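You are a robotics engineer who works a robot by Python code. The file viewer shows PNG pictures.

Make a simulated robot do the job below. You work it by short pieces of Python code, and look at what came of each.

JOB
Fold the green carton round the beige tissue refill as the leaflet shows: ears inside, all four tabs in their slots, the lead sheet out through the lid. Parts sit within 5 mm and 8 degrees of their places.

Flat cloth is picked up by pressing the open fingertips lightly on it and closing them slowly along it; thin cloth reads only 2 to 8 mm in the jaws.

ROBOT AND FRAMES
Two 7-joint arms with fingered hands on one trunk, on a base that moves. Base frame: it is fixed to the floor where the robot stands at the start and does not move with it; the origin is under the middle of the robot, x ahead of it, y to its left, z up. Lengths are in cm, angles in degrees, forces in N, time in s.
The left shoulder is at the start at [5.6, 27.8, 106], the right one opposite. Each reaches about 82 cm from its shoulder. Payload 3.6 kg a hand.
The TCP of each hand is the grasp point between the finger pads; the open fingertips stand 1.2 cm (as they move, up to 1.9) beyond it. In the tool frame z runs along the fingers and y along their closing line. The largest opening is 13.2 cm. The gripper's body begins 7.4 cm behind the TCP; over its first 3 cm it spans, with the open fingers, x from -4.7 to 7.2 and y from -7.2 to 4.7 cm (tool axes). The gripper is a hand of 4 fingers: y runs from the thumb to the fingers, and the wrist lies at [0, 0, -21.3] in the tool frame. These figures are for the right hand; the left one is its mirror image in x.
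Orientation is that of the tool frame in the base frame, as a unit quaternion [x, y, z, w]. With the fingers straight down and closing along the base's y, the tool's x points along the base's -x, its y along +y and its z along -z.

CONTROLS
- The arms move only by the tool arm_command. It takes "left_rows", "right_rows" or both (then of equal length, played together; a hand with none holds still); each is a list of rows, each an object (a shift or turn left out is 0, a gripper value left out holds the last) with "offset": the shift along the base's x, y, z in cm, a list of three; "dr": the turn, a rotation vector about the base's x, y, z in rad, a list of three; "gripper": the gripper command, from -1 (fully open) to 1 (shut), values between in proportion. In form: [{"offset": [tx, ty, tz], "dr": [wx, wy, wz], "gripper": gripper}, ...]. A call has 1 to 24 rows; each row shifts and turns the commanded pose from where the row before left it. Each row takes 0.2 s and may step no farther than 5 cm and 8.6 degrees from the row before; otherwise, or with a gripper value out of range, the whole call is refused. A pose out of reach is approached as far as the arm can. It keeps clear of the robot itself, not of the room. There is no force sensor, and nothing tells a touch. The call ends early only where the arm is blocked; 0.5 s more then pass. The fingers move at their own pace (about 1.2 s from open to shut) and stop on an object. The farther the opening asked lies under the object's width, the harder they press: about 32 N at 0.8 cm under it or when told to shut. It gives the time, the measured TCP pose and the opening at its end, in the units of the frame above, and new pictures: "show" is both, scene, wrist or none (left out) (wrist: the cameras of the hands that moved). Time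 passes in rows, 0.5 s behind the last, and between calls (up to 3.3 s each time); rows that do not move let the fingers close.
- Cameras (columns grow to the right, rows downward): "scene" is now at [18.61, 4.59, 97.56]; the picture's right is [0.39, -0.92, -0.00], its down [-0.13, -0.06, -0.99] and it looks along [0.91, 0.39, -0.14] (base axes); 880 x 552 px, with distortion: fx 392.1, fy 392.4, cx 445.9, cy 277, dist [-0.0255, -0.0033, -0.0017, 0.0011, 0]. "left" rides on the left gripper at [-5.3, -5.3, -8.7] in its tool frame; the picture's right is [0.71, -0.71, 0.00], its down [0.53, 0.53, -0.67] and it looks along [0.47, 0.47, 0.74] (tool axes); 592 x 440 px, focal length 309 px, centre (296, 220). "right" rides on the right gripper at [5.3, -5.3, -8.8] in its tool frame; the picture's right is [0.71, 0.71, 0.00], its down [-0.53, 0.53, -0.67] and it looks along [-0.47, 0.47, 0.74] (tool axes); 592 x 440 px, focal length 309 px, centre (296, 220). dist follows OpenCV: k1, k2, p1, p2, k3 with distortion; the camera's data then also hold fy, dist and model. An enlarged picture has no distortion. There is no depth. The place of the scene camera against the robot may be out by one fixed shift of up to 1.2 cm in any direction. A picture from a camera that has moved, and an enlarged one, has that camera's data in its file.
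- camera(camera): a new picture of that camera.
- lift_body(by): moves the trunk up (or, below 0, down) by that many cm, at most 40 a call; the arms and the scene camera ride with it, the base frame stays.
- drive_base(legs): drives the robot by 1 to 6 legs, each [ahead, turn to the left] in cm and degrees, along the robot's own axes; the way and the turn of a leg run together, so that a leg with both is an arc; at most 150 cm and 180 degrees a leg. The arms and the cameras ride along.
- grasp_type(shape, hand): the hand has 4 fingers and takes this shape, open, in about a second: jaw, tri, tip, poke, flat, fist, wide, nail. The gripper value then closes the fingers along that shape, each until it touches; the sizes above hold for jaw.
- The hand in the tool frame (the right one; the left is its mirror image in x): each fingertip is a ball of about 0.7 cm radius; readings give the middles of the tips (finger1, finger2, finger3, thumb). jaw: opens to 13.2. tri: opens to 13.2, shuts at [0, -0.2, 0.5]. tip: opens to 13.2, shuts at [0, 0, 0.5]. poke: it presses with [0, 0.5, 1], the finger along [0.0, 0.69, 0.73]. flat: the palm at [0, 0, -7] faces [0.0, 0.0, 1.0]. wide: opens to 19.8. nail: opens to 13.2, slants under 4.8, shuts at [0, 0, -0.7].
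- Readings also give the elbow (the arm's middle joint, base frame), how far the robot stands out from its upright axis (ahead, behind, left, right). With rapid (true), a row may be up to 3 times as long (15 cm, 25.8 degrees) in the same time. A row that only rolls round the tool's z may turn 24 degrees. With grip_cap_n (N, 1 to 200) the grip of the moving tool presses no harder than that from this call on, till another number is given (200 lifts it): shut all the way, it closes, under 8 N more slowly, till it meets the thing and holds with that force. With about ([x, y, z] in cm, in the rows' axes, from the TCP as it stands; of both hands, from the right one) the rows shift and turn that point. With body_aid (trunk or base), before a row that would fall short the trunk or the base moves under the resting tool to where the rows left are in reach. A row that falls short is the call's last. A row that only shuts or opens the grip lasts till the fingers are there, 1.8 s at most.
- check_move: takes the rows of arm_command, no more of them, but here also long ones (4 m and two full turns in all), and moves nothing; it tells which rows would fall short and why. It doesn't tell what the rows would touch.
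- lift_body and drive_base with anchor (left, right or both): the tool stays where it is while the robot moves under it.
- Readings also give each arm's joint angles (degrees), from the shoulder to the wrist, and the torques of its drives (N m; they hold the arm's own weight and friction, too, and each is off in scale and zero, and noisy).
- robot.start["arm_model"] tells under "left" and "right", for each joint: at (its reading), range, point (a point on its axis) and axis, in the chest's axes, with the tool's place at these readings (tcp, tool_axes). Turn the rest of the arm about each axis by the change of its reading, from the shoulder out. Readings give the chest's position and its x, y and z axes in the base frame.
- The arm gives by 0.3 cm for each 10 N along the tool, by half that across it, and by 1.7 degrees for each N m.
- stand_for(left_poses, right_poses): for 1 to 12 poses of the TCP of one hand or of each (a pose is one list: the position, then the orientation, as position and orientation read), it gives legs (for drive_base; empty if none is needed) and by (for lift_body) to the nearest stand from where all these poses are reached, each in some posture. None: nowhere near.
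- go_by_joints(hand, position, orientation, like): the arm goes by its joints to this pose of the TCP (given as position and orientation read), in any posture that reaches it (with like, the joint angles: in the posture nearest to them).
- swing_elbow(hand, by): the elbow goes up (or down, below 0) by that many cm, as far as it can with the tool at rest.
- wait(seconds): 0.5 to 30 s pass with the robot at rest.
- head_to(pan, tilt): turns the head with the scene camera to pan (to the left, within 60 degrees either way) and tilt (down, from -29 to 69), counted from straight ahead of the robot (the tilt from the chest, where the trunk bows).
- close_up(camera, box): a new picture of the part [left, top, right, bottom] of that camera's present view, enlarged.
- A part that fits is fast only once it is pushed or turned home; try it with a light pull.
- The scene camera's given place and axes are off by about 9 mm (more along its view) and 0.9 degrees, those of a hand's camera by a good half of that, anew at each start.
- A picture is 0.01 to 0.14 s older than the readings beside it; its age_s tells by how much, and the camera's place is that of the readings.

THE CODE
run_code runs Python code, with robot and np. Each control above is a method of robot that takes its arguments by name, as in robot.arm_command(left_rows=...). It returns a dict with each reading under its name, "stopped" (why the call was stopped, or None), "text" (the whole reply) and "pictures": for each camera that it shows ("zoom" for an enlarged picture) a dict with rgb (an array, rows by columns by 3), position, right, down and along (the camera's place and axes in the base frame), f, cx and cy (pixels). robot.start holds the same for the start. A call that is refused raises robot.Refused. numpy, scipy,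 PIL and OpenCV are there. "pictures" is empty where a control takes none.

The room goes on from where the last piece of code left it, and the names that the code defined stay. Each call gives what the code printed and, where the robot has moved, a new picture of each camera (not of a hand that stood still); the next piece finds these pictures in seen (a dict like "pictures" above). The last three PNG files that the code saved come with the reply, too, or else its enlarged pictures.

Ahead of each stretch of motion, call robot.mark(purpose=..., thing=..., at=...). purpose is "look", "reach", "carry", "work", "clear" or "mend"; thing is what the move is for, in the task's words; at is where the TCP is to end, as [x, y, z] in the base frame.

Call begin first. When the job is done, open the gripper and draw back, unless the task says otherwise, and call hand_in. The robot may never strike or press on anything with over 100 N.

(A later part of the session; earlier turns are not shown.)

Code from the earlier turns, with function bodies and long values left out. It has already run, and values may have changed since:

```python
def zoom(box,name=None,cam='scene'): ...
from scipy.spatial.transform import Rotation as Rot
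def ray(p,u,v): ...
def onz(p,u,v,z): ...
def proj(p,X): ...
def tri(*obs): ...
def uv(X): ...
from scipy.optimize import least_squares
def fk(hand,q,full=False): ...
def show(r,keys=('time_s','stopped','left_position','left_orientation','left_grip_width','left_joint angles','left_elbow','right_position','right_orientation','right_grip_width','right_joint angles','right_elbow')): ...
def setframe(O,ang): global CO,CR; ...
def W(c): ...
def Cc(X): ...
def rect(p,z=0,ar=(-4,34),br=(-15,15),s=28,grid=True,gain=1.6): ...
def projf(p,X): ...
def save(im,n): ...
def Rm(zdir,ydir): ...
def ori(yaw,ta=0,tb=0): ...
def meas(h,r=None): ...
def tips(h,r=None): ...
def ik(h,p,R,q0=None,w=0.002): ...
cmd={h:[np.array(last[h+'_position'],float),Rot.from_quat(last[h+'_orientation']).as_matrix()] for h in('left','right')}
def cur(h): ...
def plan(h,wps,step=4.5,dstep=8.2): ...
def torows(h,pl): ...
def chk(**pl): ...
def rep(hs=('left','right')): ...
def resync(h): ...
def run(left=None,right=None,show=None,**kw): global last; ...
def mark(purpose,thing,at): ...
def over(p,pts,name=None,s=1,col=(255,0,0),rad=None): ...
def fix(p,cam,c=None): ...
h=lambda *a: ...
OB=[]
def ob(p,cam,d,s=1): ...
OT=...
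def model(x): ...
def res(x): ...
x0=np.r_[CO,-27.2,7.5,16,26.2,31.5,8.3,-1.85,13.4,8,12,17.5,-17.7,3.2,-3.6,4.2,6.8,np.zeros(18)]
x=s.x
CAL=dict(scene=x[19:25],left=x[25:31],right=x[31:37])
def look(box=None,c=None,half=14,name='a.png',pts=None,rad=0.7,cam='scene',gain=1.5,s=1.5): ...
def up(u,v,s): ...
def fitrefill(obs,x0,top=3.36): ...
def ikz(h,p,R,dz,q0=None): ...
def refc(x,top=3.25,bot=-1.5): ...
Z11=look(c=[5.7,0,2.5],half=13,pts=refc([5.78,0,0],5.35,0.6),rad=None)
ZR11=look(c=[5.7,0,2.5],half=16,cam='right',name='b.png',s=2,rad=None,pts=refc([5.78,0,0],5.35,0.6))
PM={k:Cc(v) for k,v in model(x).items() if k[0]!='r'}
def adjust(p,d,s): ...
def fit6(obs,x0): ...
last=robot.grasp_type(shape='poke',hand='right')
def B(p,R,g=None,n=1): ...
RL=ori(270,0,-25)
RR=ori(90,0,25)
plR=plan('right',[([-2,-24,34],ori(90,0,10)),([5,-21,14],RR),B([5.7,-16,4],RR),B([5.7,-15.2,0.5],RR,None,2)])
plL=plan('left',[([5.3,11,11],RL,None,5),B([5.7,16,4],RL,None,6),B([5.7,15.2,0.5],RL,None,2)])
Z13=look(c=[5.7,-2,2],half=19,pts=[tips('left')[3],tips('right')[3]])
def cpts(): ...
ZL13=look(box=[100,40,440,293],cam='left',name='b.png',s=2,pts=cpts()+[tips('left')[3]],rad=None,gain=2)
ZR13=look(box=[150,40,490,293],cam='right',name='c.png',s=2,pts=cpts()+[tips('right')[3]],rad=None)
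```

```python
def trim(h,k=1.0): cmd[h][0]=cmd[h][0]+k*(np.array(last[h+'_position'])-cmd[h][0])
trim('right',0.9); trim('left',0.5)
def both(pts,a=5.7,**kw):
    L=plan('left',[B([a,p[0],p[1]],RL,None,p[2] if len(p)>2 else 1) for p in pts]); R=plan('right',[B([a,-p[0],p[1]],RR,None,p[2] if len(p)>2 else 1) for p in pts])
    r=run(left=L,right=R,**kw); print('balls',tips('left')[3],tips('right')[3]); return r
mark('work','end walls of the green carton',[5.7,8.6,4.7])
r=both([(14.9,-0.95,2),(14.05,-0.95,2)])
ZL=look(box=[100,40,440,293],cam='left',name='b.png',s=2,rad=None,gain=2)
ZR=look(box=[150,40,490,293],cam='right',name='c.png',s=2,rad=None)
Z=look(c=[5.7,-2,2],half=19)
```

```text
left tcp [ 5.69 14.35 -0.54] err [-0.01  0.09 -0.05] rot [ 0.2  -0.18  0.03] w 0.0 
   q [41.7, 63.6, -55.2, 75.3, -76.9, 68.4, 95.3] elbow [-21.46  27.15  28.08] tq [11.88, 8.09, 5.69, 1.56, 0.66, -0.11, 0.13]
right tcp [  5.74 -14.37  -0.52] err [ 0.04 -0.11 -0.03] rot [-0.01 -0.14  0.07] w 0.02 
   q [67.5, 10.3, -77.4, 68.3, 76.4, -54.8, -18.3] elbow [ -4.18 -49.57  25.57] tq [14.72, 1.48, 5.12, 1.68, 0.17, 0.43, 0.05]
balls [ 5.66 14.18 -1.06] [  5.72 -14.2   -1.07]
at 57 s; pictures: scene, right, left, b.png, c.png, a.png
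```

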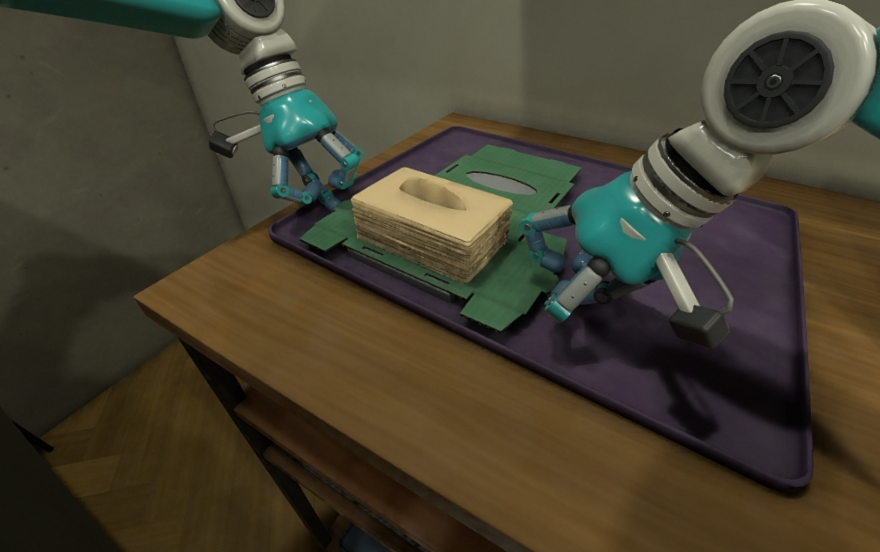

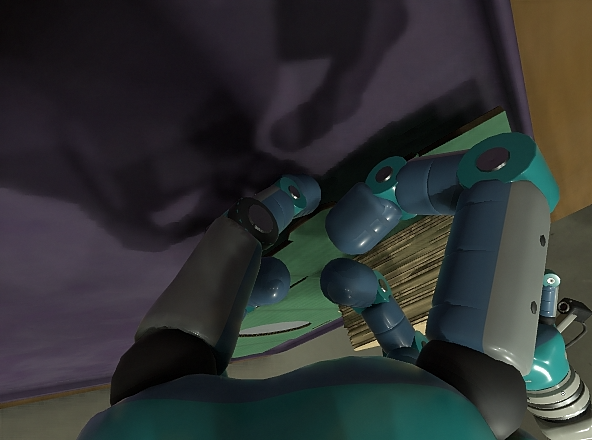

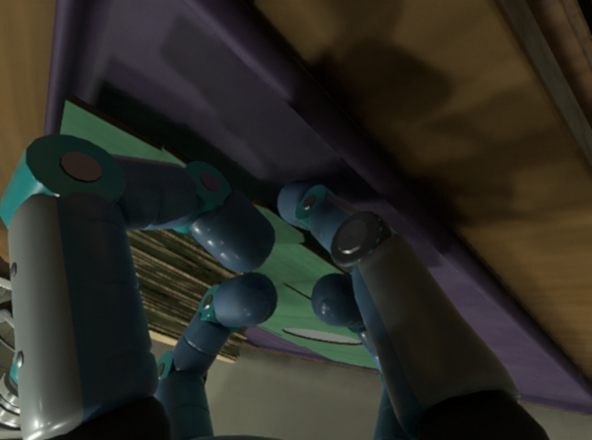

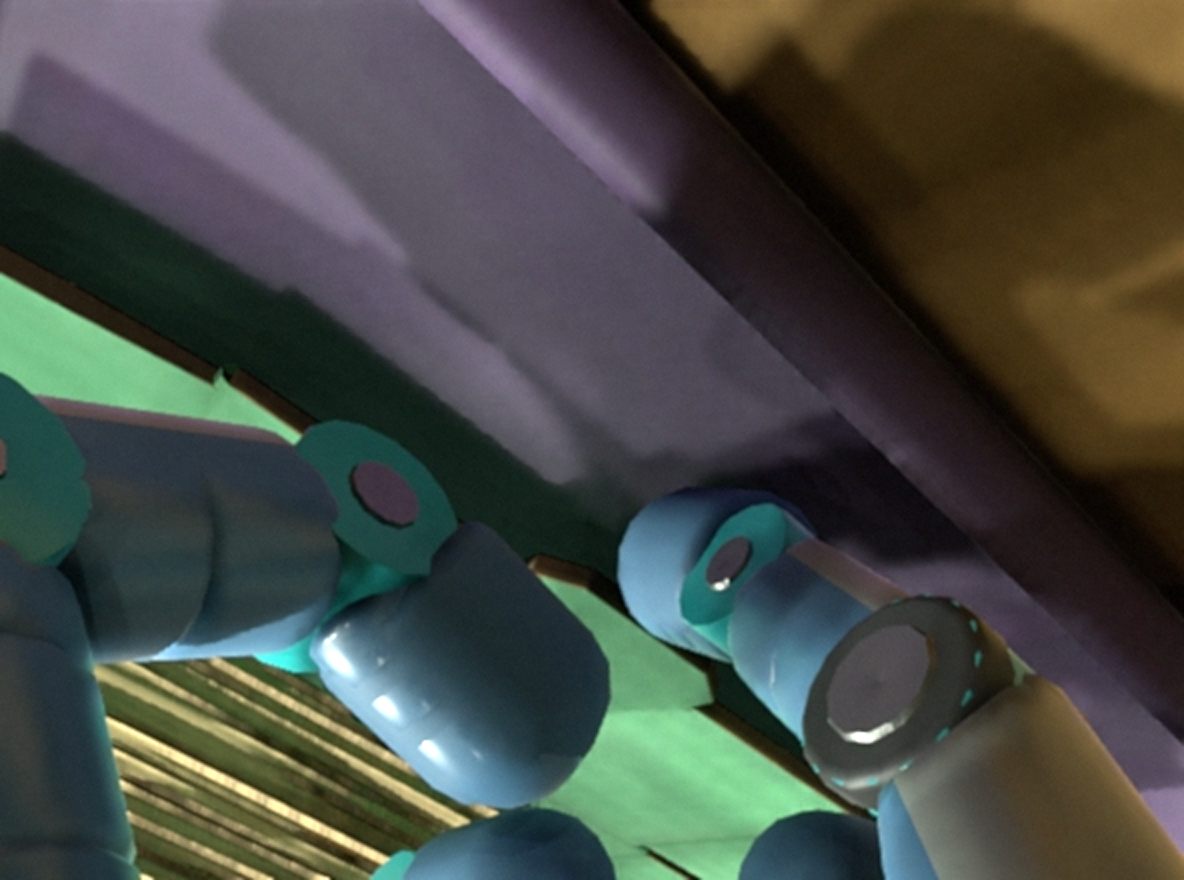

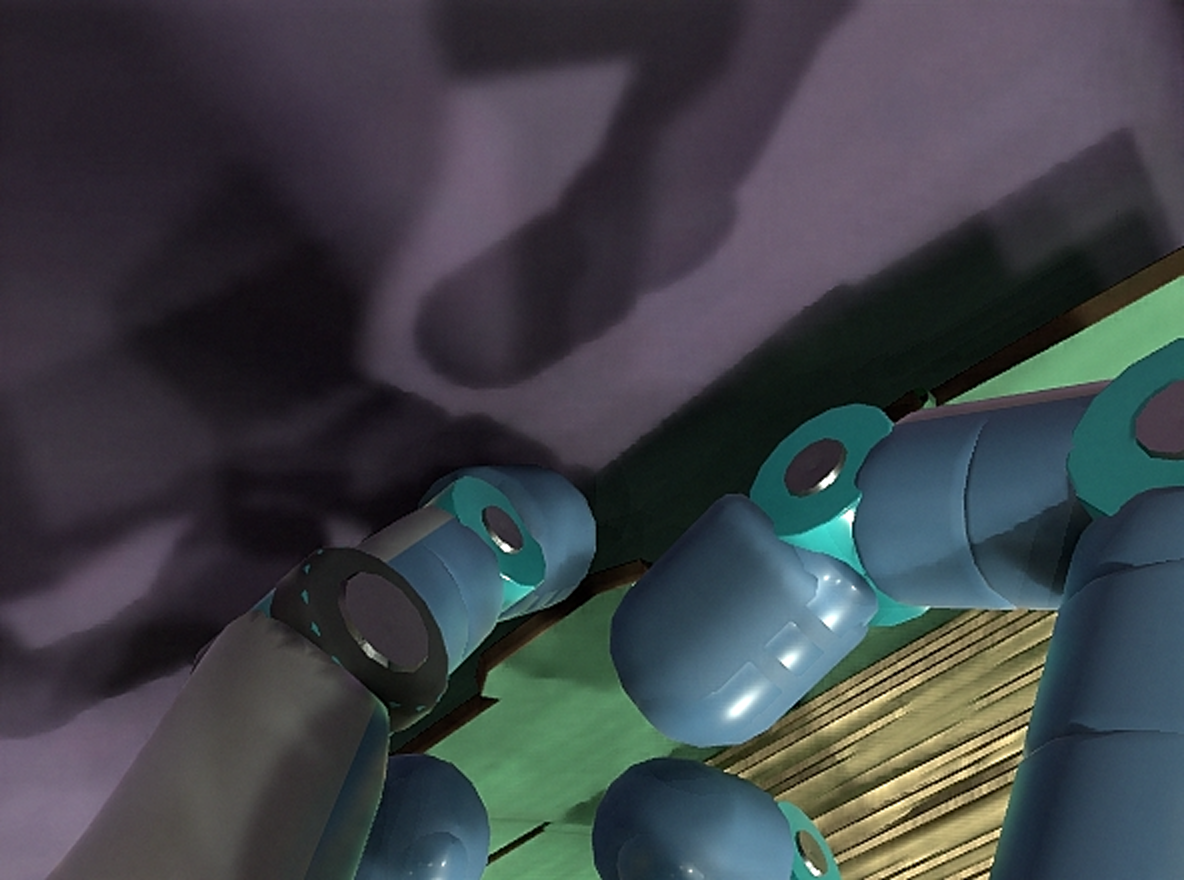

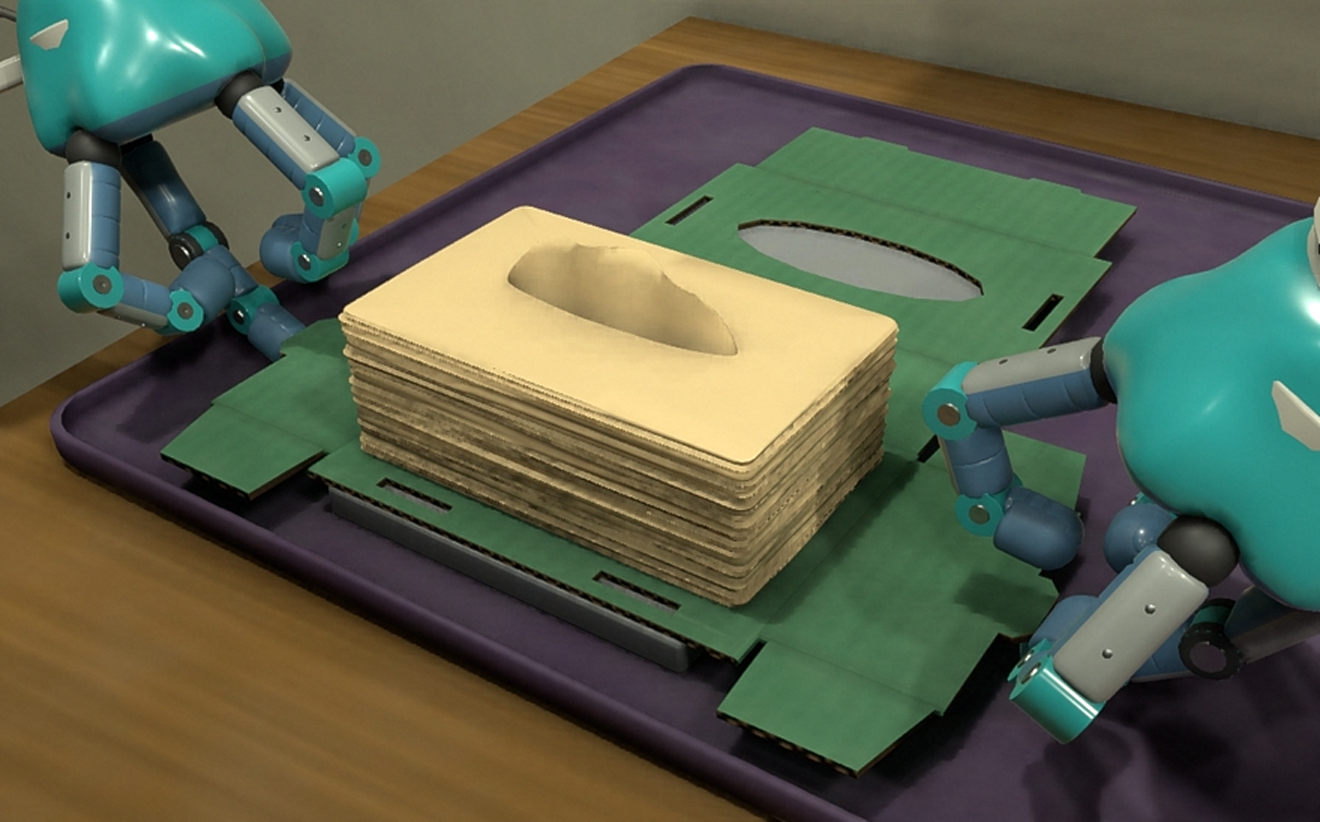

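```python
def wallpt(al,rho,d=0.95,hb=7.47,hz=-0.33):
    a=np.radians(al); return (hb+rho*np.cos(a)+d*np.sin(a), hz+rho*np.sin(a)-d*np.cos(a))
print([wallpt(*v) for v in[(22,5.6),(35,5.1)]])
r=both([(13.95,-0.4),(13.75,0.3),(13.1,0.95),(12.6,1.4),(12.15,1.85)])
ZL=look(box=[100,40,440,293],cam='left',name='b.png',s=1.5,rad=None,gain=2)
Z=look(c=[5.7,-2,2],half=19)
```

```text
[(np.float64(13.018105849319126), np.float64(0.8869722612906591)), (np.float64(12.19257304040735), np.float64(1.8170453833157925))]
left tcp [ 5.77 12.57  2.35] err [0.07 0.21 0.04] rot [0.28 0.09 0.11] w 0.0 
   q [43.5, 65.6, -54.9, 81.4, -77.3, 69.1, 101.2] elbow [-21.7   27.68  29.6 ] tq [12.42, 7.68, 6.25, 2.01, 0.94, -0.08, 0.1]
right tcp [  5.82 -12.61   2.43] err [ 0.12 -0.24  0.12] rot [-0.01 -0.14  0.07] w 0.02 
   q [70.5, 8.8, -75.5, 67.9, 77.4, -57.3, -16.9] elbow [ -4.01 -48.31  27.06] tq [14.07, 0.17, 5.72, 1.59, 0.26, 0.66, -0.01]
balls [ 5.74 12.4   1.83] [  5.87 -12.37   1.99]
at 58 s; pictures: scene, right, left, b.png, a.png
```

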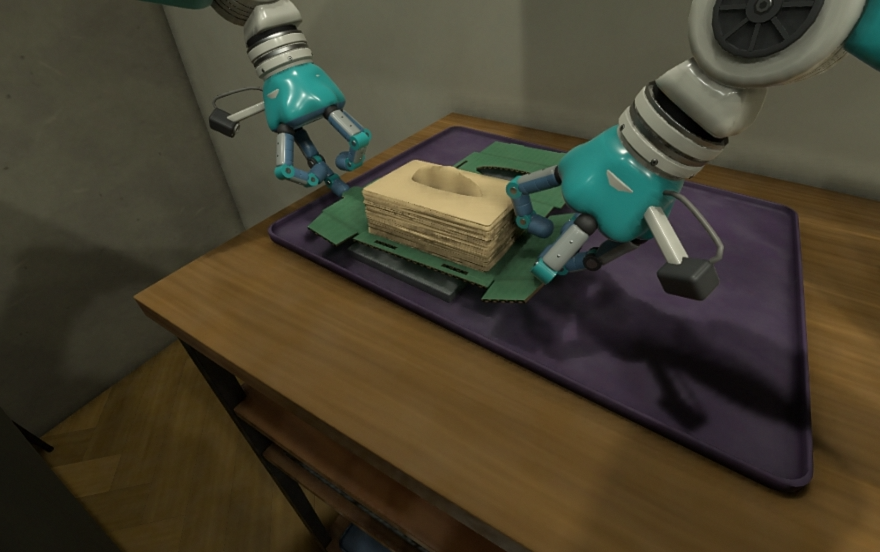

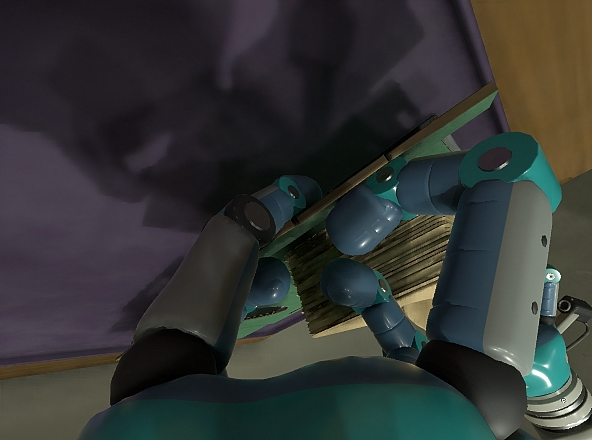

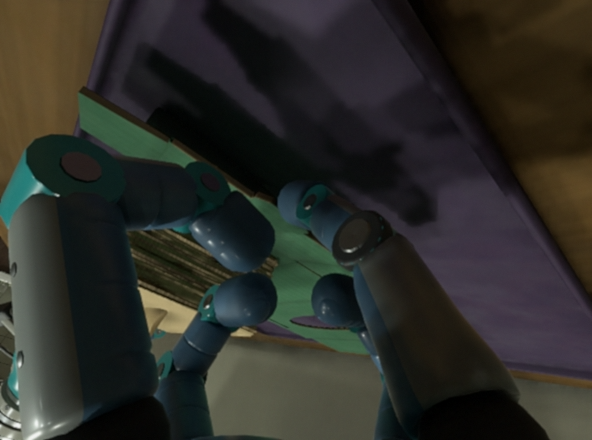

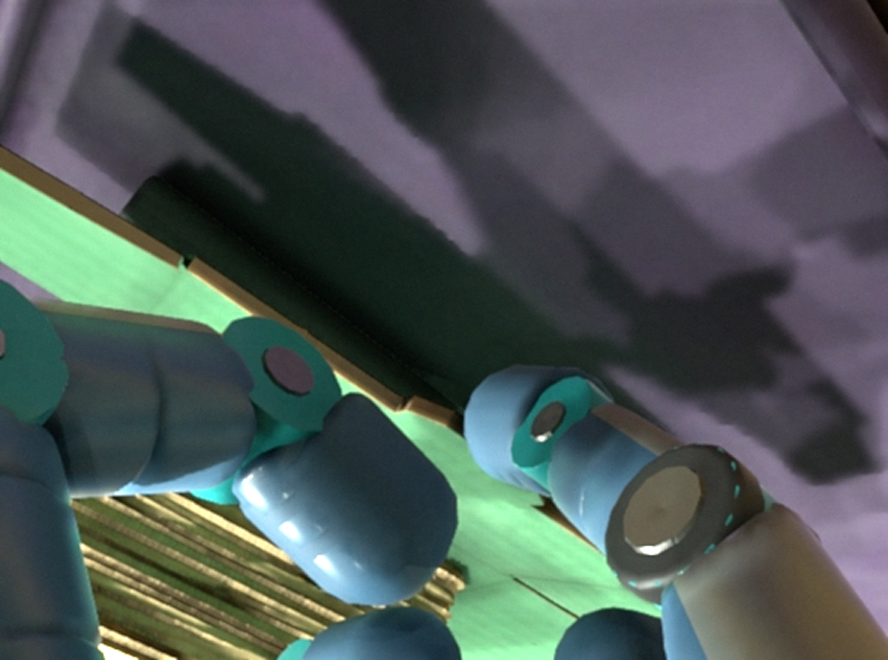

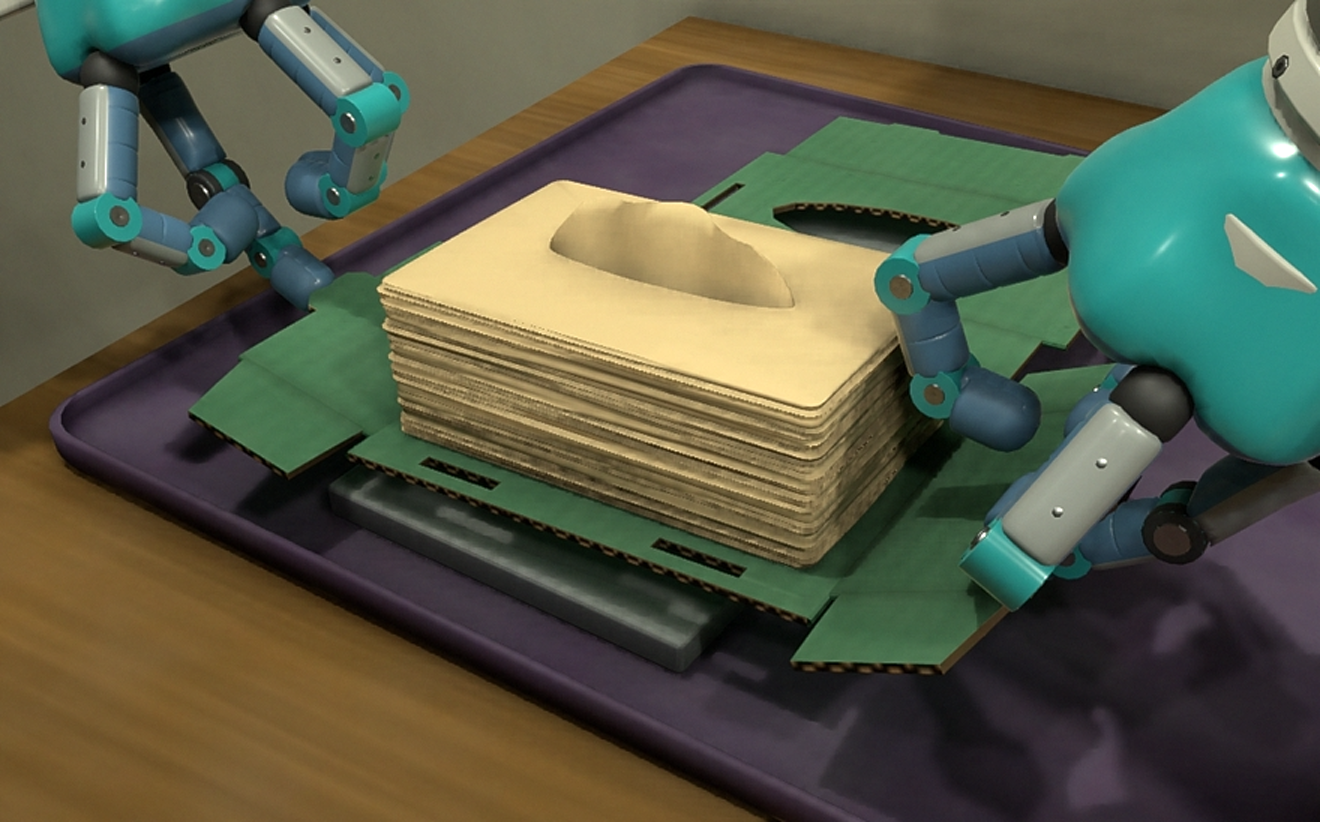

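```python
def fitbase(obs,x0,w=0.3):
    "6-dof pose of the carton from points given in carton coordinates"
    s=least_squares(lambda x:np.r_[np.concatenate([projf(p,W(x[:3]+Rot.from_rotvec(np.radians(x[3:6])).apply(P)))[0]-uv_ for p,P,uv_ in obs]),w*(x-x0)],x0); print('res',s.fun[:-6]); return s.x
rc=refc([5.76,0,0],4.7,0)
o=[(Z,P,up(*v,1.5)) for P,v in[(PM['bFL'],(349,455)),(PM['bFR'],(809,618)),(rc[0],(376,286)),(rc[1],(555,177)),(rc[3],(816,413)),(rc[7],(806,572))]]
print(fitbase(o,np.zeros(6)))
o=[(Z13,P,up(*v,1.5)) for P,v in[(PM['bFL'],(299,466)),(PM['bFR'],(722,654)),(rc[0],(330,307)),(rc[1],(517,201)),(rc[3],(737,464)),(rc[7],(728,606)),(PM['fwL'],(809,126)),(PM['fwR'],(1132,207))]]
print(fitbase(o,np.zeros(6)))
```

```text
res [ 0.39 -2.27 -1.73 -1.77 -1.91  1.28  0.38  0.78  0.03  0.76  2.88  1.18]
[ 0.35 -2.14  1.43 -2.88 -0.08  1.36]
res [ 0.99 -2.67 -0.18 -2.02 -1.33  1.26 -1.45  0.91  0.2   0.13  1.14  2.33
  0.48 -0.06  0.13  0.15]
[ 0.03 -0.08 -0.05  0.18  0.2   0.15]
at 58 s; pictures: none, as the robot has not moved
```

```python
mark('mend','green carton',[5.7,14.2,0.8])
L=plan('left',[B([5.7,13.8,1.3],RL,None,3),B([5.7,14.05,0.3],RL,None,2)])
R=plan('right',[B([5.7,-10.5,1.3],RR,None,3),B([5.7,-10.3,0.25],RR,None,2)])
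r=run(left=L,right=R)
Z=look(c=[5.7,-2,2],half=19,pts=rc,rad=None)
```

```text
left tcp [ 5.8  14.46  0.82] err [0.1  0.2  0.06] rot [ 0.17 -0.05  0.12] w 0.0 
   q [42.4, 64.9, -54.8, 76.9, -76.5, 69.3, 96.5] elbow [-21.78  27.62  28.87] tq [11.33, 7.4, 5.82, 2.07, 0.94, -0.05, 0.11]
right tcp [  5.78 -10.77   0.75] err [ 0.08 -0.26  0.04] rot [-0.15 -0.04 -0.02] w 0.02 
   q [70.1, 3.8, -75.7, 60.8, 77.2, -56.1, -19.4] elbow [ -4.73 -45.58  25.94] tq [13.68, 0.31, 4.9, 2.25, 0.31, 0.76, 0.02]
at 60 s; pictures: scene, right, left, a.png
```

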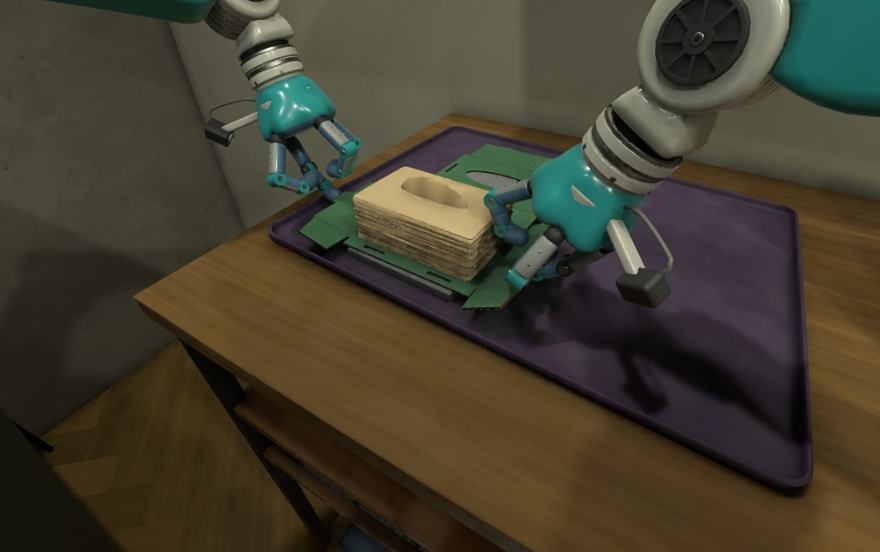

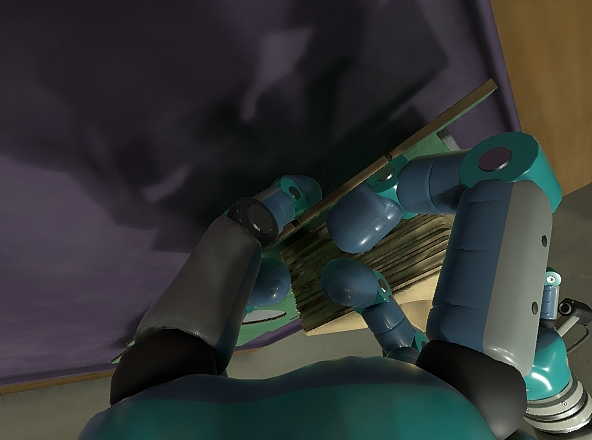

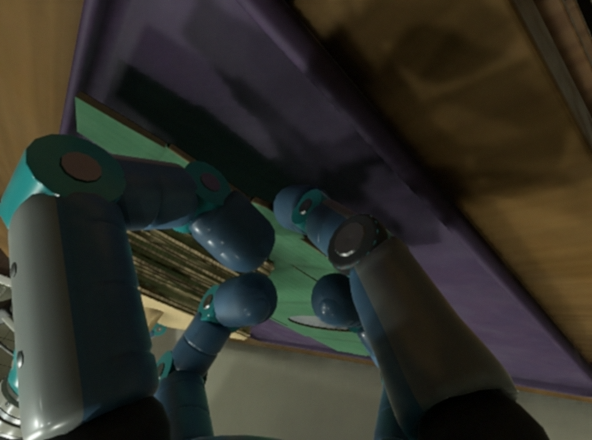

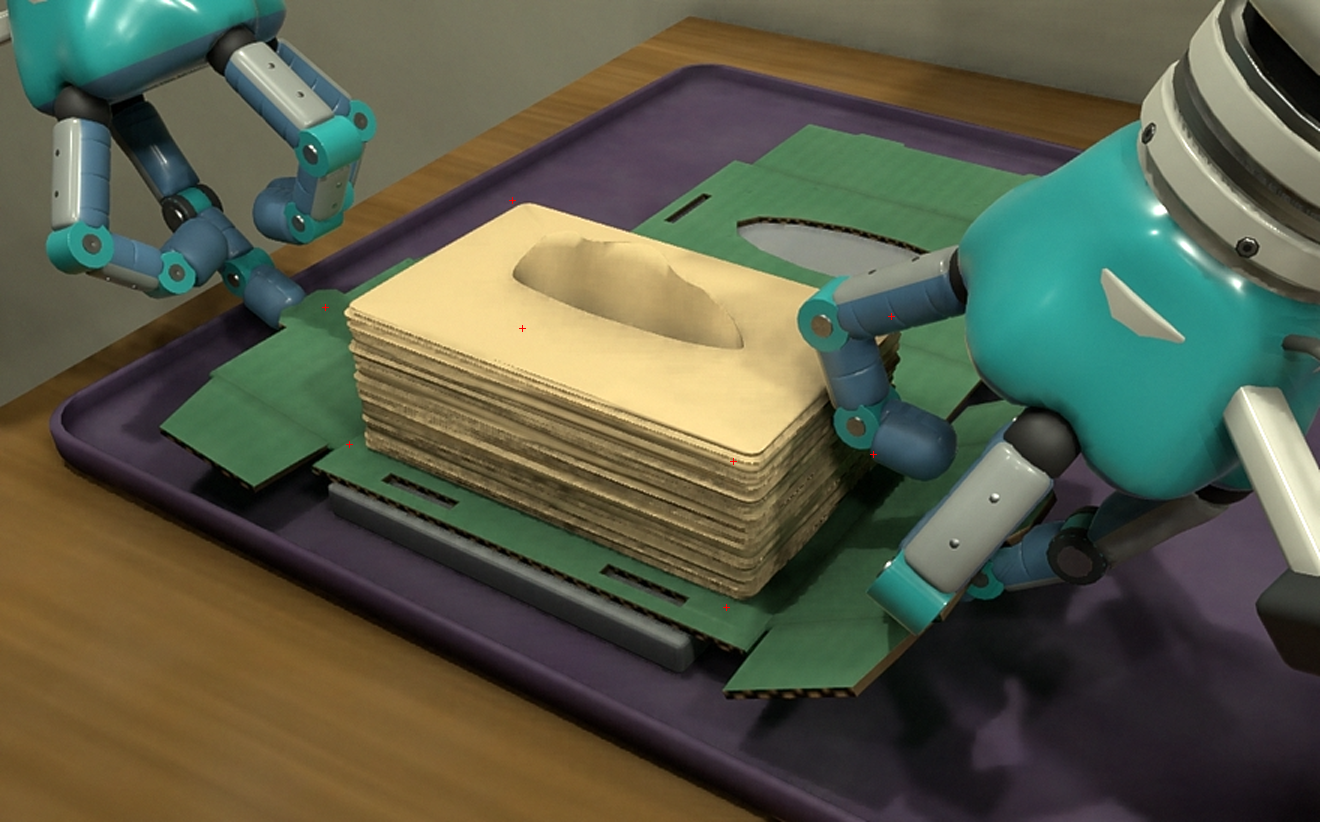

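```python
RHl=ori(270,15,-25)
mark('reach','beige tissue refill (to hold it down)',[2.8,2.2,5.6])
L=plan('left',[B([5.7,14.5,0.0],RL,None,2),B([5.7,15.2,0.3],RL,None,1),B([5.3,14.5,4],RL),B([4,10,7.5],RHl),B([2.9,3.5,7.3],RHl),B([2.9,2.0,6.2],RHl,None,1)])
R=plan('right',[B([5.7,-10.8,-0.2],RR,None,2),B([5.7,-12.0,-0.6],RR,None,3)])
r=run(left=L,right=R)
Z=look(c=[5.7,-2,2],half=19,pts=np.r_[rc,tips('left')[3:]],rad=None)
```

```text
left tcp [2.84 2.27 6.69] err [0.07 0.06 0.05] rot [ 0.06 -0.09  0.03] w 0.0 
   q [41.1, 72.2, -55.6, 114.5, -98.3, 51.3, 132.8] elbow [-24.2   29.59  31.48] tq [9.33, 7.72, 5.62, 1.06, 0.07, -0.41, 0.08]
right tcp [  5.67 -12.34  -0.06] err [-0.03 -0.12  0.08] rot [ 0.05 -0.41  0.24] w 0.02 
   q [68.4, 6.7, -76.2, 64.3, 76.2, -55.4, -19.1] elbow [ -4.72 -47.38  25.72] tq [13.01, 1.78, 4.17, 0.42, 0.17, -0.08, 0.01]
at 62 s; pictures: scene, right, left, a.png
```

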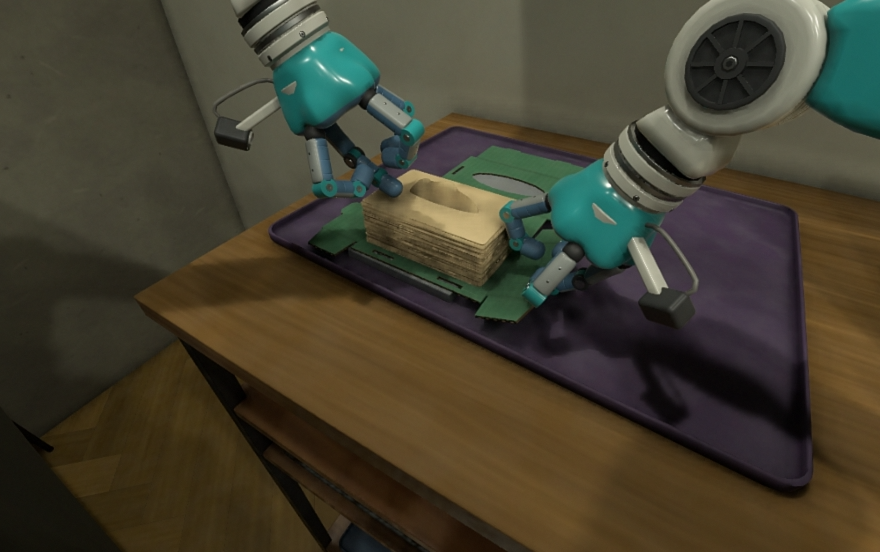

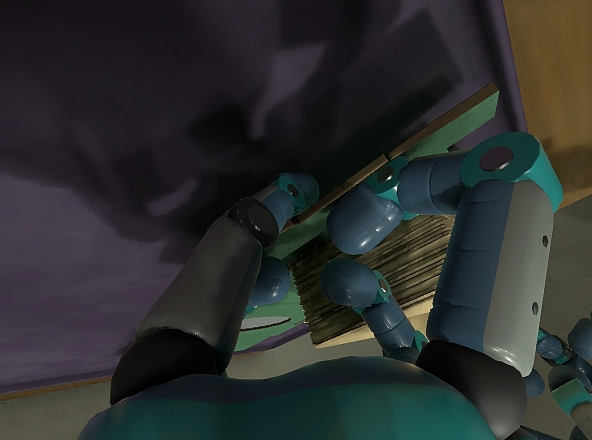

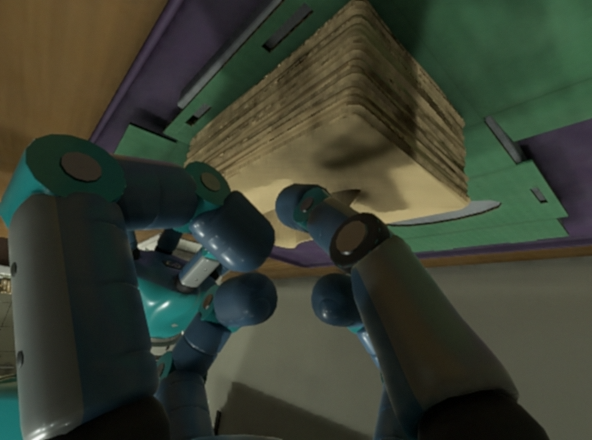

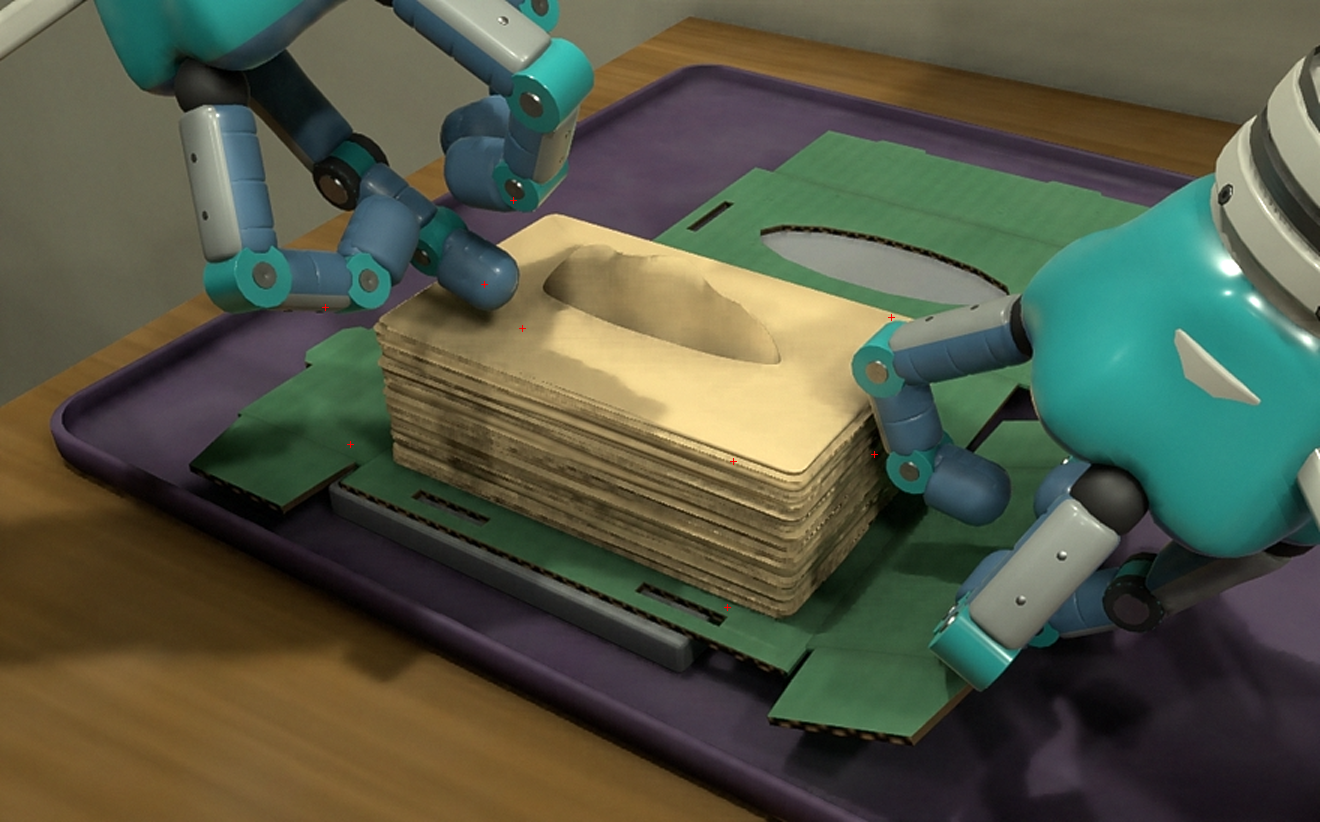

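```python
def force(h,ref,r=None):
    "rough force of the world on the fingertip (carton axes) from torque change against reading ref"
    r=r or last; q=np.array(r[h+'_joint angles'],float); C=CR.T@np.array(r['chest axes']).T
    J=np.array([(fk(h,q+np.eye(7)[i]*0.1)[0]-fk(h,q)[0])/np.radians(0.1)/100 for i in range(7)])@C.T
    dt=np.array(r[h+'_joint torques'])-ref[h+'_joint torques']; w=1/np.array([.8,.8,.5,.35,.1,.1,.1])
    return -np.linalg.lstsq(J*w[:,None],dt*w,rcond=None)[0]
ref=last
mark('work','beige tissue refill (hold it down)',[2.9,2.0,5.4])
L=plan('left',[(None,None,None,3),B([2.9,2.0,5.5],RHl,None,1),B([2.9,2.0,4.95],RHl,None,2)])
R=plan('right',[B([5.7,-10.4,-0.55],RR,None,3),B([5.7,-10.6,-0.55],RR,None,2)])
r=run(left=L,right=R); print(force('left',ref),force('right',ref),tips('left')[3],tips('right')[3])
Z=look(c=[5.7,-2,2],half=19,pts=np.r_[rc,tips('left')[3:]],rad=None)
```

```text
left tcp [2.8  2.13 5.51] err [ 0.03 -0.08  0.12] rot [-0.04 -0.25  0.02] w 0.0 
   q [40.1, 71.2, -56.2, 113.4, -99.5, 50.2, 132.2] elbow [-24.    29.24  30.8 ] tq [8.61, 8.46, 5.4, 1.24, 0.19, -0.2, 0.07]
right tcp [  5.71 -10.99   0.05] err [ 0.01 -0.18  0.14] rot [ 0.15 -0.31 -0.08] w 0.02 
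   q [69.5, 4.0, -76.8, 60.5, 77.5, -54.6, -19.9] elbow [ -5.07 -46.09  26.29] tq [12.58, 1.63, 3.55, 0.74, 0.2, -0.28, -0.04]
[ 1.52 -0.7  -0.71] [0.73 0.38 0.89] [2.92 1.76 5.14] [  5.7  -10.85  -0.34]
at 63 s; pictures: scene, right, left, a.png
```

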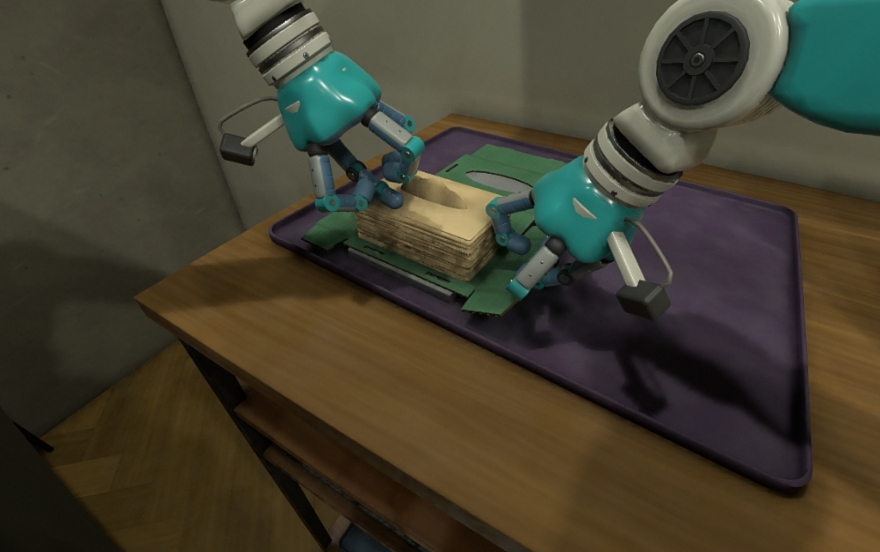

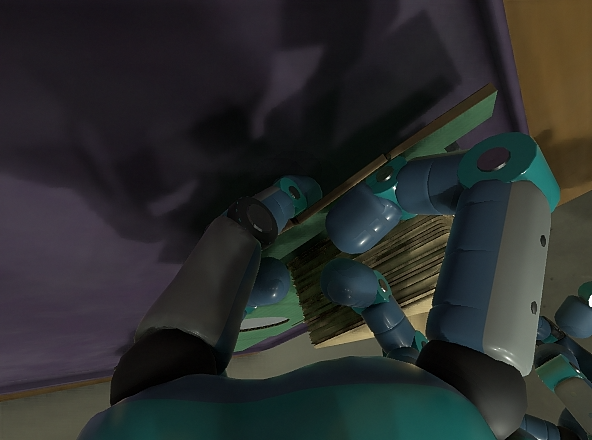

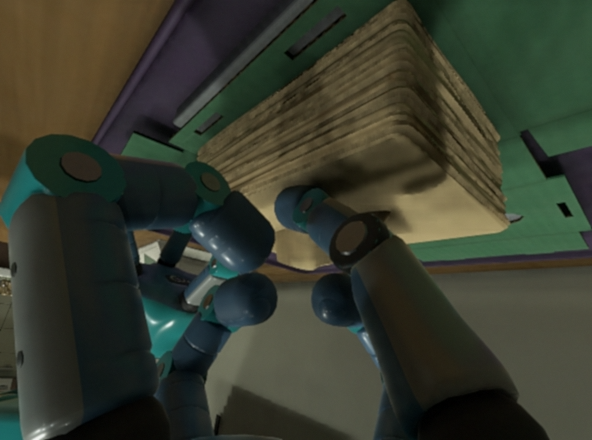

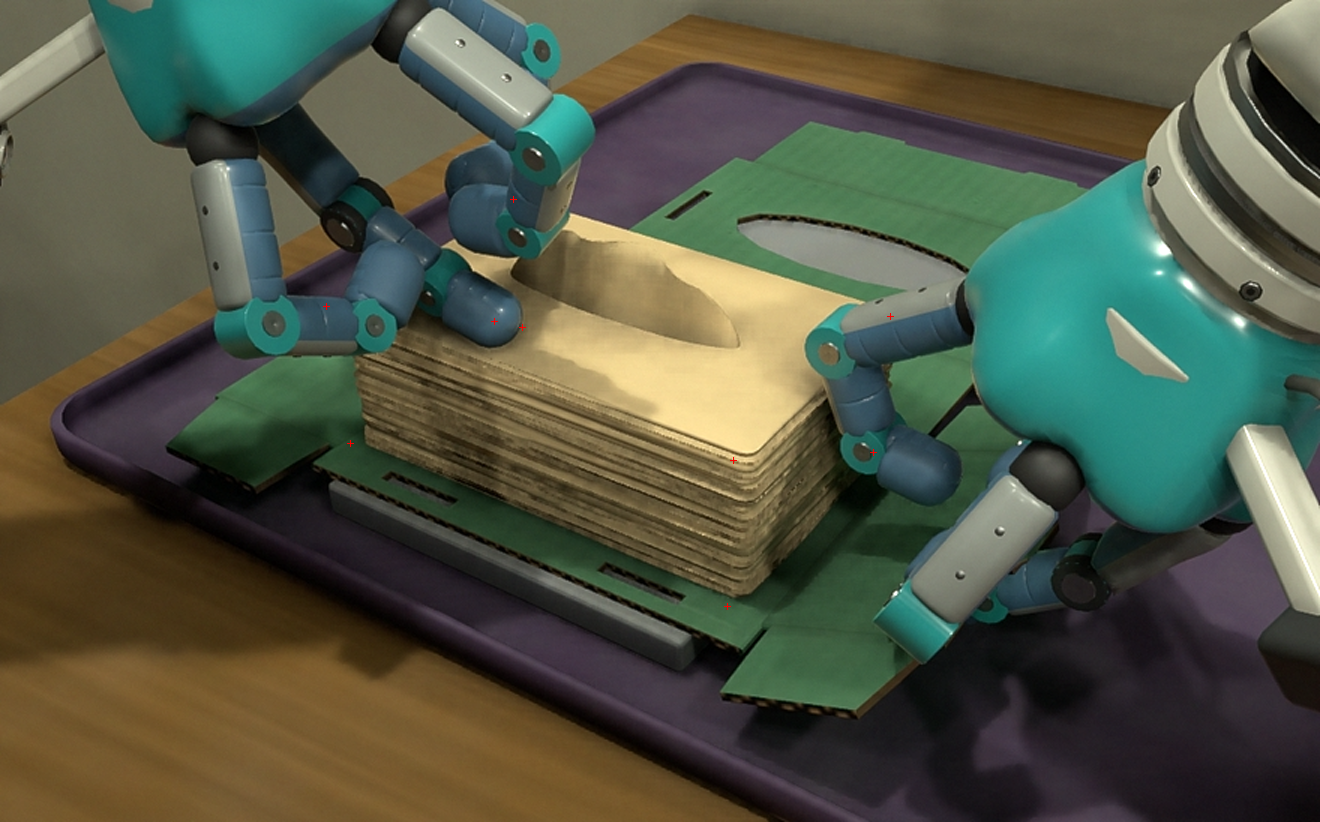

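```python
r=run(left=plan('left',[B([2.9,2.0,4.45],RHl,None,2)])); print(force('left',ref),force('right',ref),tips('left')[3],tips('right')[3])
Z=look(c=[5.7,-2,2],half=19,pts=np.r_[rc,tips('left')[3:]],rad=None,name='b.png')
o0=Z
```

```text
left tcp [2.92 2.36 5.18] err [0.15 0.15 0.29] rot [-0.02 -0.27 -0.09] w 0.0 
   q [39.8, 71.0, -56.3, 113.0, -99.6, 49.9, 131.8] elbow [-24.18  29.38  30.74] tq [7.43, 7.05, 4.28, 1.04, 0.14, 0.2, 0.11]
[ 1.71 -0.29  3.03] [0.85 0.18 1.5 ] [2.98 2.02 5.05] [  5.69 -10.86  -0.33]
at 64 s; pictures: scene, b.png
```

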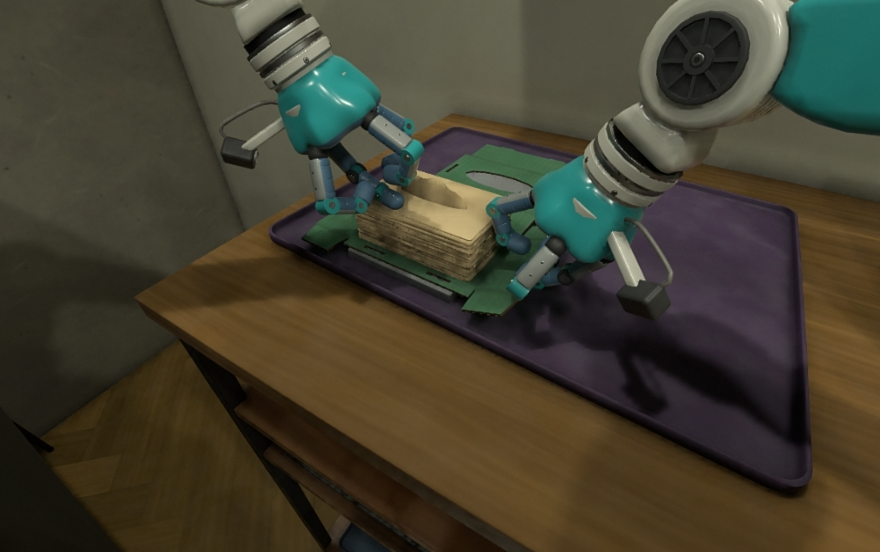

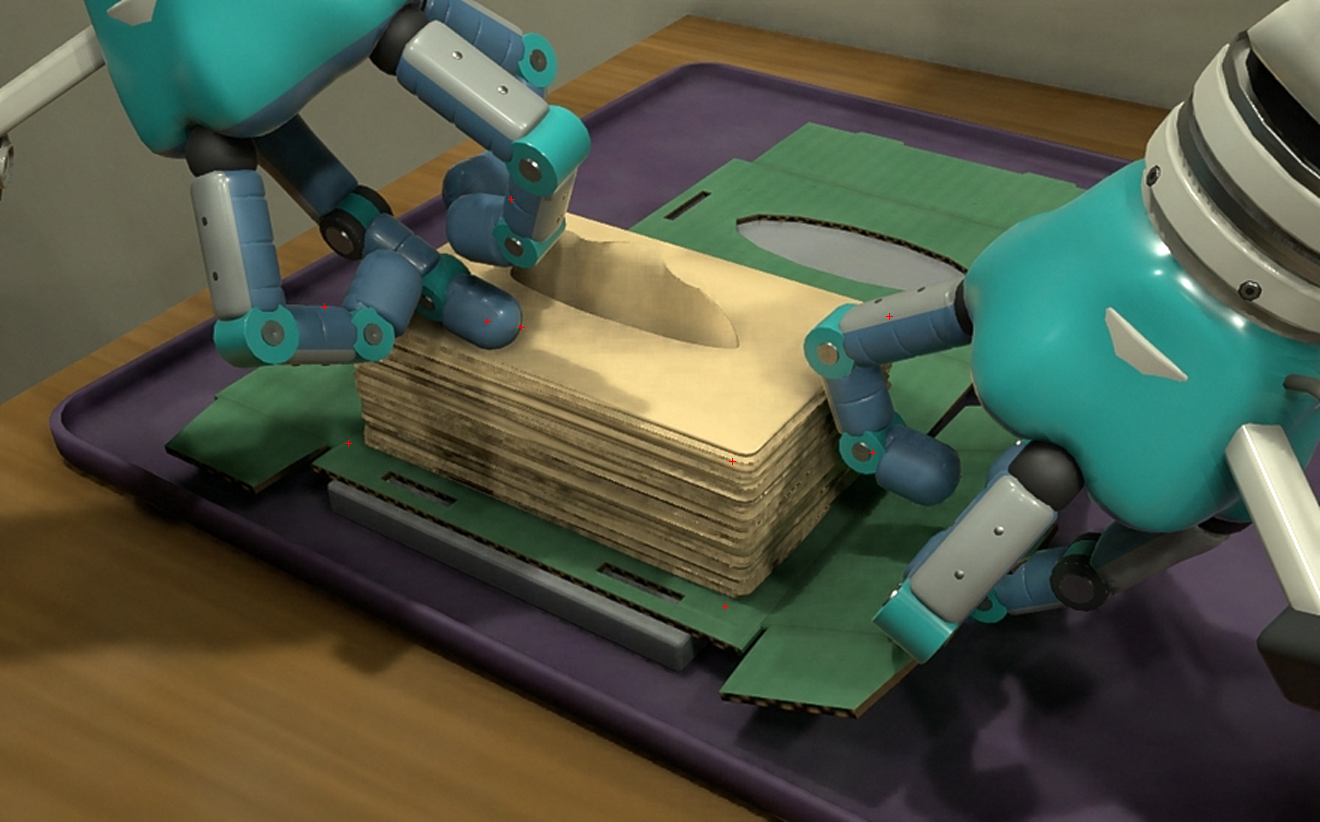

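```python
def unfix(p,cam):
    c=CAL[cam]; M2=np.c_[p['right'],p['down'],p['along']]; M=M2@Rot.from_rotvec(np.radians(c[3:])).as_matrix().T
    q=dict(p); q['position']=p['position']-M@c[:3]; q['right'],q['down'],q['along']=M.T; return q
OB2=[o for o in OB if o[2][0]!='r' and o[1:3]!=('right','lidBL')]
def ob2(p,cam,d,s):
    p=unfix(p,cam)
    for k,v in d.items(): OB2.append((p,cam,k,up(*v,s)))
ob2(Z11,'scene',dict(bFL=(201,540),lidBR=(1247,414),earBRi=(1192,472),earFLi=(112,574),fwL=(967,31),lidTL=(852,85)),1.5)
ob2(ZR11,'right',dict(bFR=(589,68),earBRi=(189,361),earBRo=(86,266),lidBR=(114,415),earFRi=(635,8),earFLi=(993,427),earFLo=(1063,511),wBR=(138,179),wFL=(993,581)),2)
ob2(Z13,'scene',dict(bFL=(299,466),bFR=(722,654),fwL=(809,126),fwR=(1132,207),wFR=(921,713),wFL=(205,399),earFRo=(838,769),earFLo=(151,448),earFRi=(700,706)),1.5)
ob2(ZR13,'right',dict(wFR=(899,320),earFRo=(1154,193)),2); ob2(ZL13,'left',dict(wFL=(272,313)),2)
OT2=OT+[(unfix(Z,'scene'),'scene',W([2.98,2.02,5.05]),up(495,322,1.5),3.),(unfix(Z13,'scene'),'scene',W([5.68,15.23,0.39]),up(259,300,1.5),3.),(unfix(ZR11,'right'),'right',W([-3.23,0.47,1.78]),up(892,246,2),4.),(unfix(ZR11,'right'),'right',W([13.94,0.69,7.18]),up(380,735,2),4.)]
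def model2(x):
    P=model(x[:37]); R=Rot.from_euler('z',x[3],degrees=True).as_matrix(); f=lambda a,b:x[:3]+R@np.array([a,b,0])
    P.update(wFR=f(x[37],-x[39]),wFL=f(x[37],x[39]),wBR=f(x[38],-x[39]),earFRo=f(x[9],-x[12])); return P
def res2(x):
    P=model2(x); c=dict(scene=x[19:25],left=x[25:31],right=x[31:37]); e=[]
    for p,cam,k,uv_ in OB2: e+=list((projf(fix(p,cam,c[cam]),P[k])[0]-uv_)/(max(1.5,0.07*p['f']/np.linalg.norm(P[k]-p['position']))))
    for p,cam,X,uv_,s in OT2: e+=list((projf(fix(p,cam,c[cam]),X)[0]-uv_)/s)
    o=Cc(x[:3])
    return np.r_[e,x[19:22]/.7,x[22:25]/.6,x[25:28]/.3,x[28:31]/.35,x[31:34]/.3,x[34:37]/.35,x[13:19]-x0[13:19],(o[2]+0.33)/0.1,(o[1]-0.3)/0.15]
s=least_squares(res2,np.r_[x,1.03,10.5,12.77]); x2=s.x; print(s.cost,len(s.fun)); print(Cc(x2[:3]),x2[3],x2[4:13],x2[37:],x2[19:37].reshape(3,6),sep='\n')
print([(OB2[i//2][1:3],round(v,1)) for i,v in enumerate(s.fun[:2*len(OB2)]) if abs(v)>2], s.fun[2*len(OB2):])
```

```text
29.09036108532577 164
[ 0.07  0.25 -0.39]
-27.253316014735507
[ 7.6  16.46 26.96 32.35  8.32 -1.87 13.67  8.19 12.06]
[ 0.96 10.69 12.91]
[[-0.35  0.14  0.21 -0.28  0.34 -0.18]
 [-0.06  0.06  0.09  0.08 -0.17 -0.04]
 [-0.24  0.2  -0.66 -0.18 -0.14 -0.4 ]]
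[] [ 1.09 -0.2   0.25  0.01  0.37 -0.62 -0.57  0.53 -0.66 -0.57  0.03  0.36
 -0.78  0.08  0.45 -1.4  -0.5   0.2   0.3  -0.47  0.57 -0.3  -0.21  0.21
  0.31  0.24 -0.5  -0.12 -0.8   0.66 -2.21 -0.52 -0.41 -1.14  0.    0.
  0.    0.    0.    0.   -0.64 -0.35]
at 64 s; pictures: none, as the robot has not moved
```

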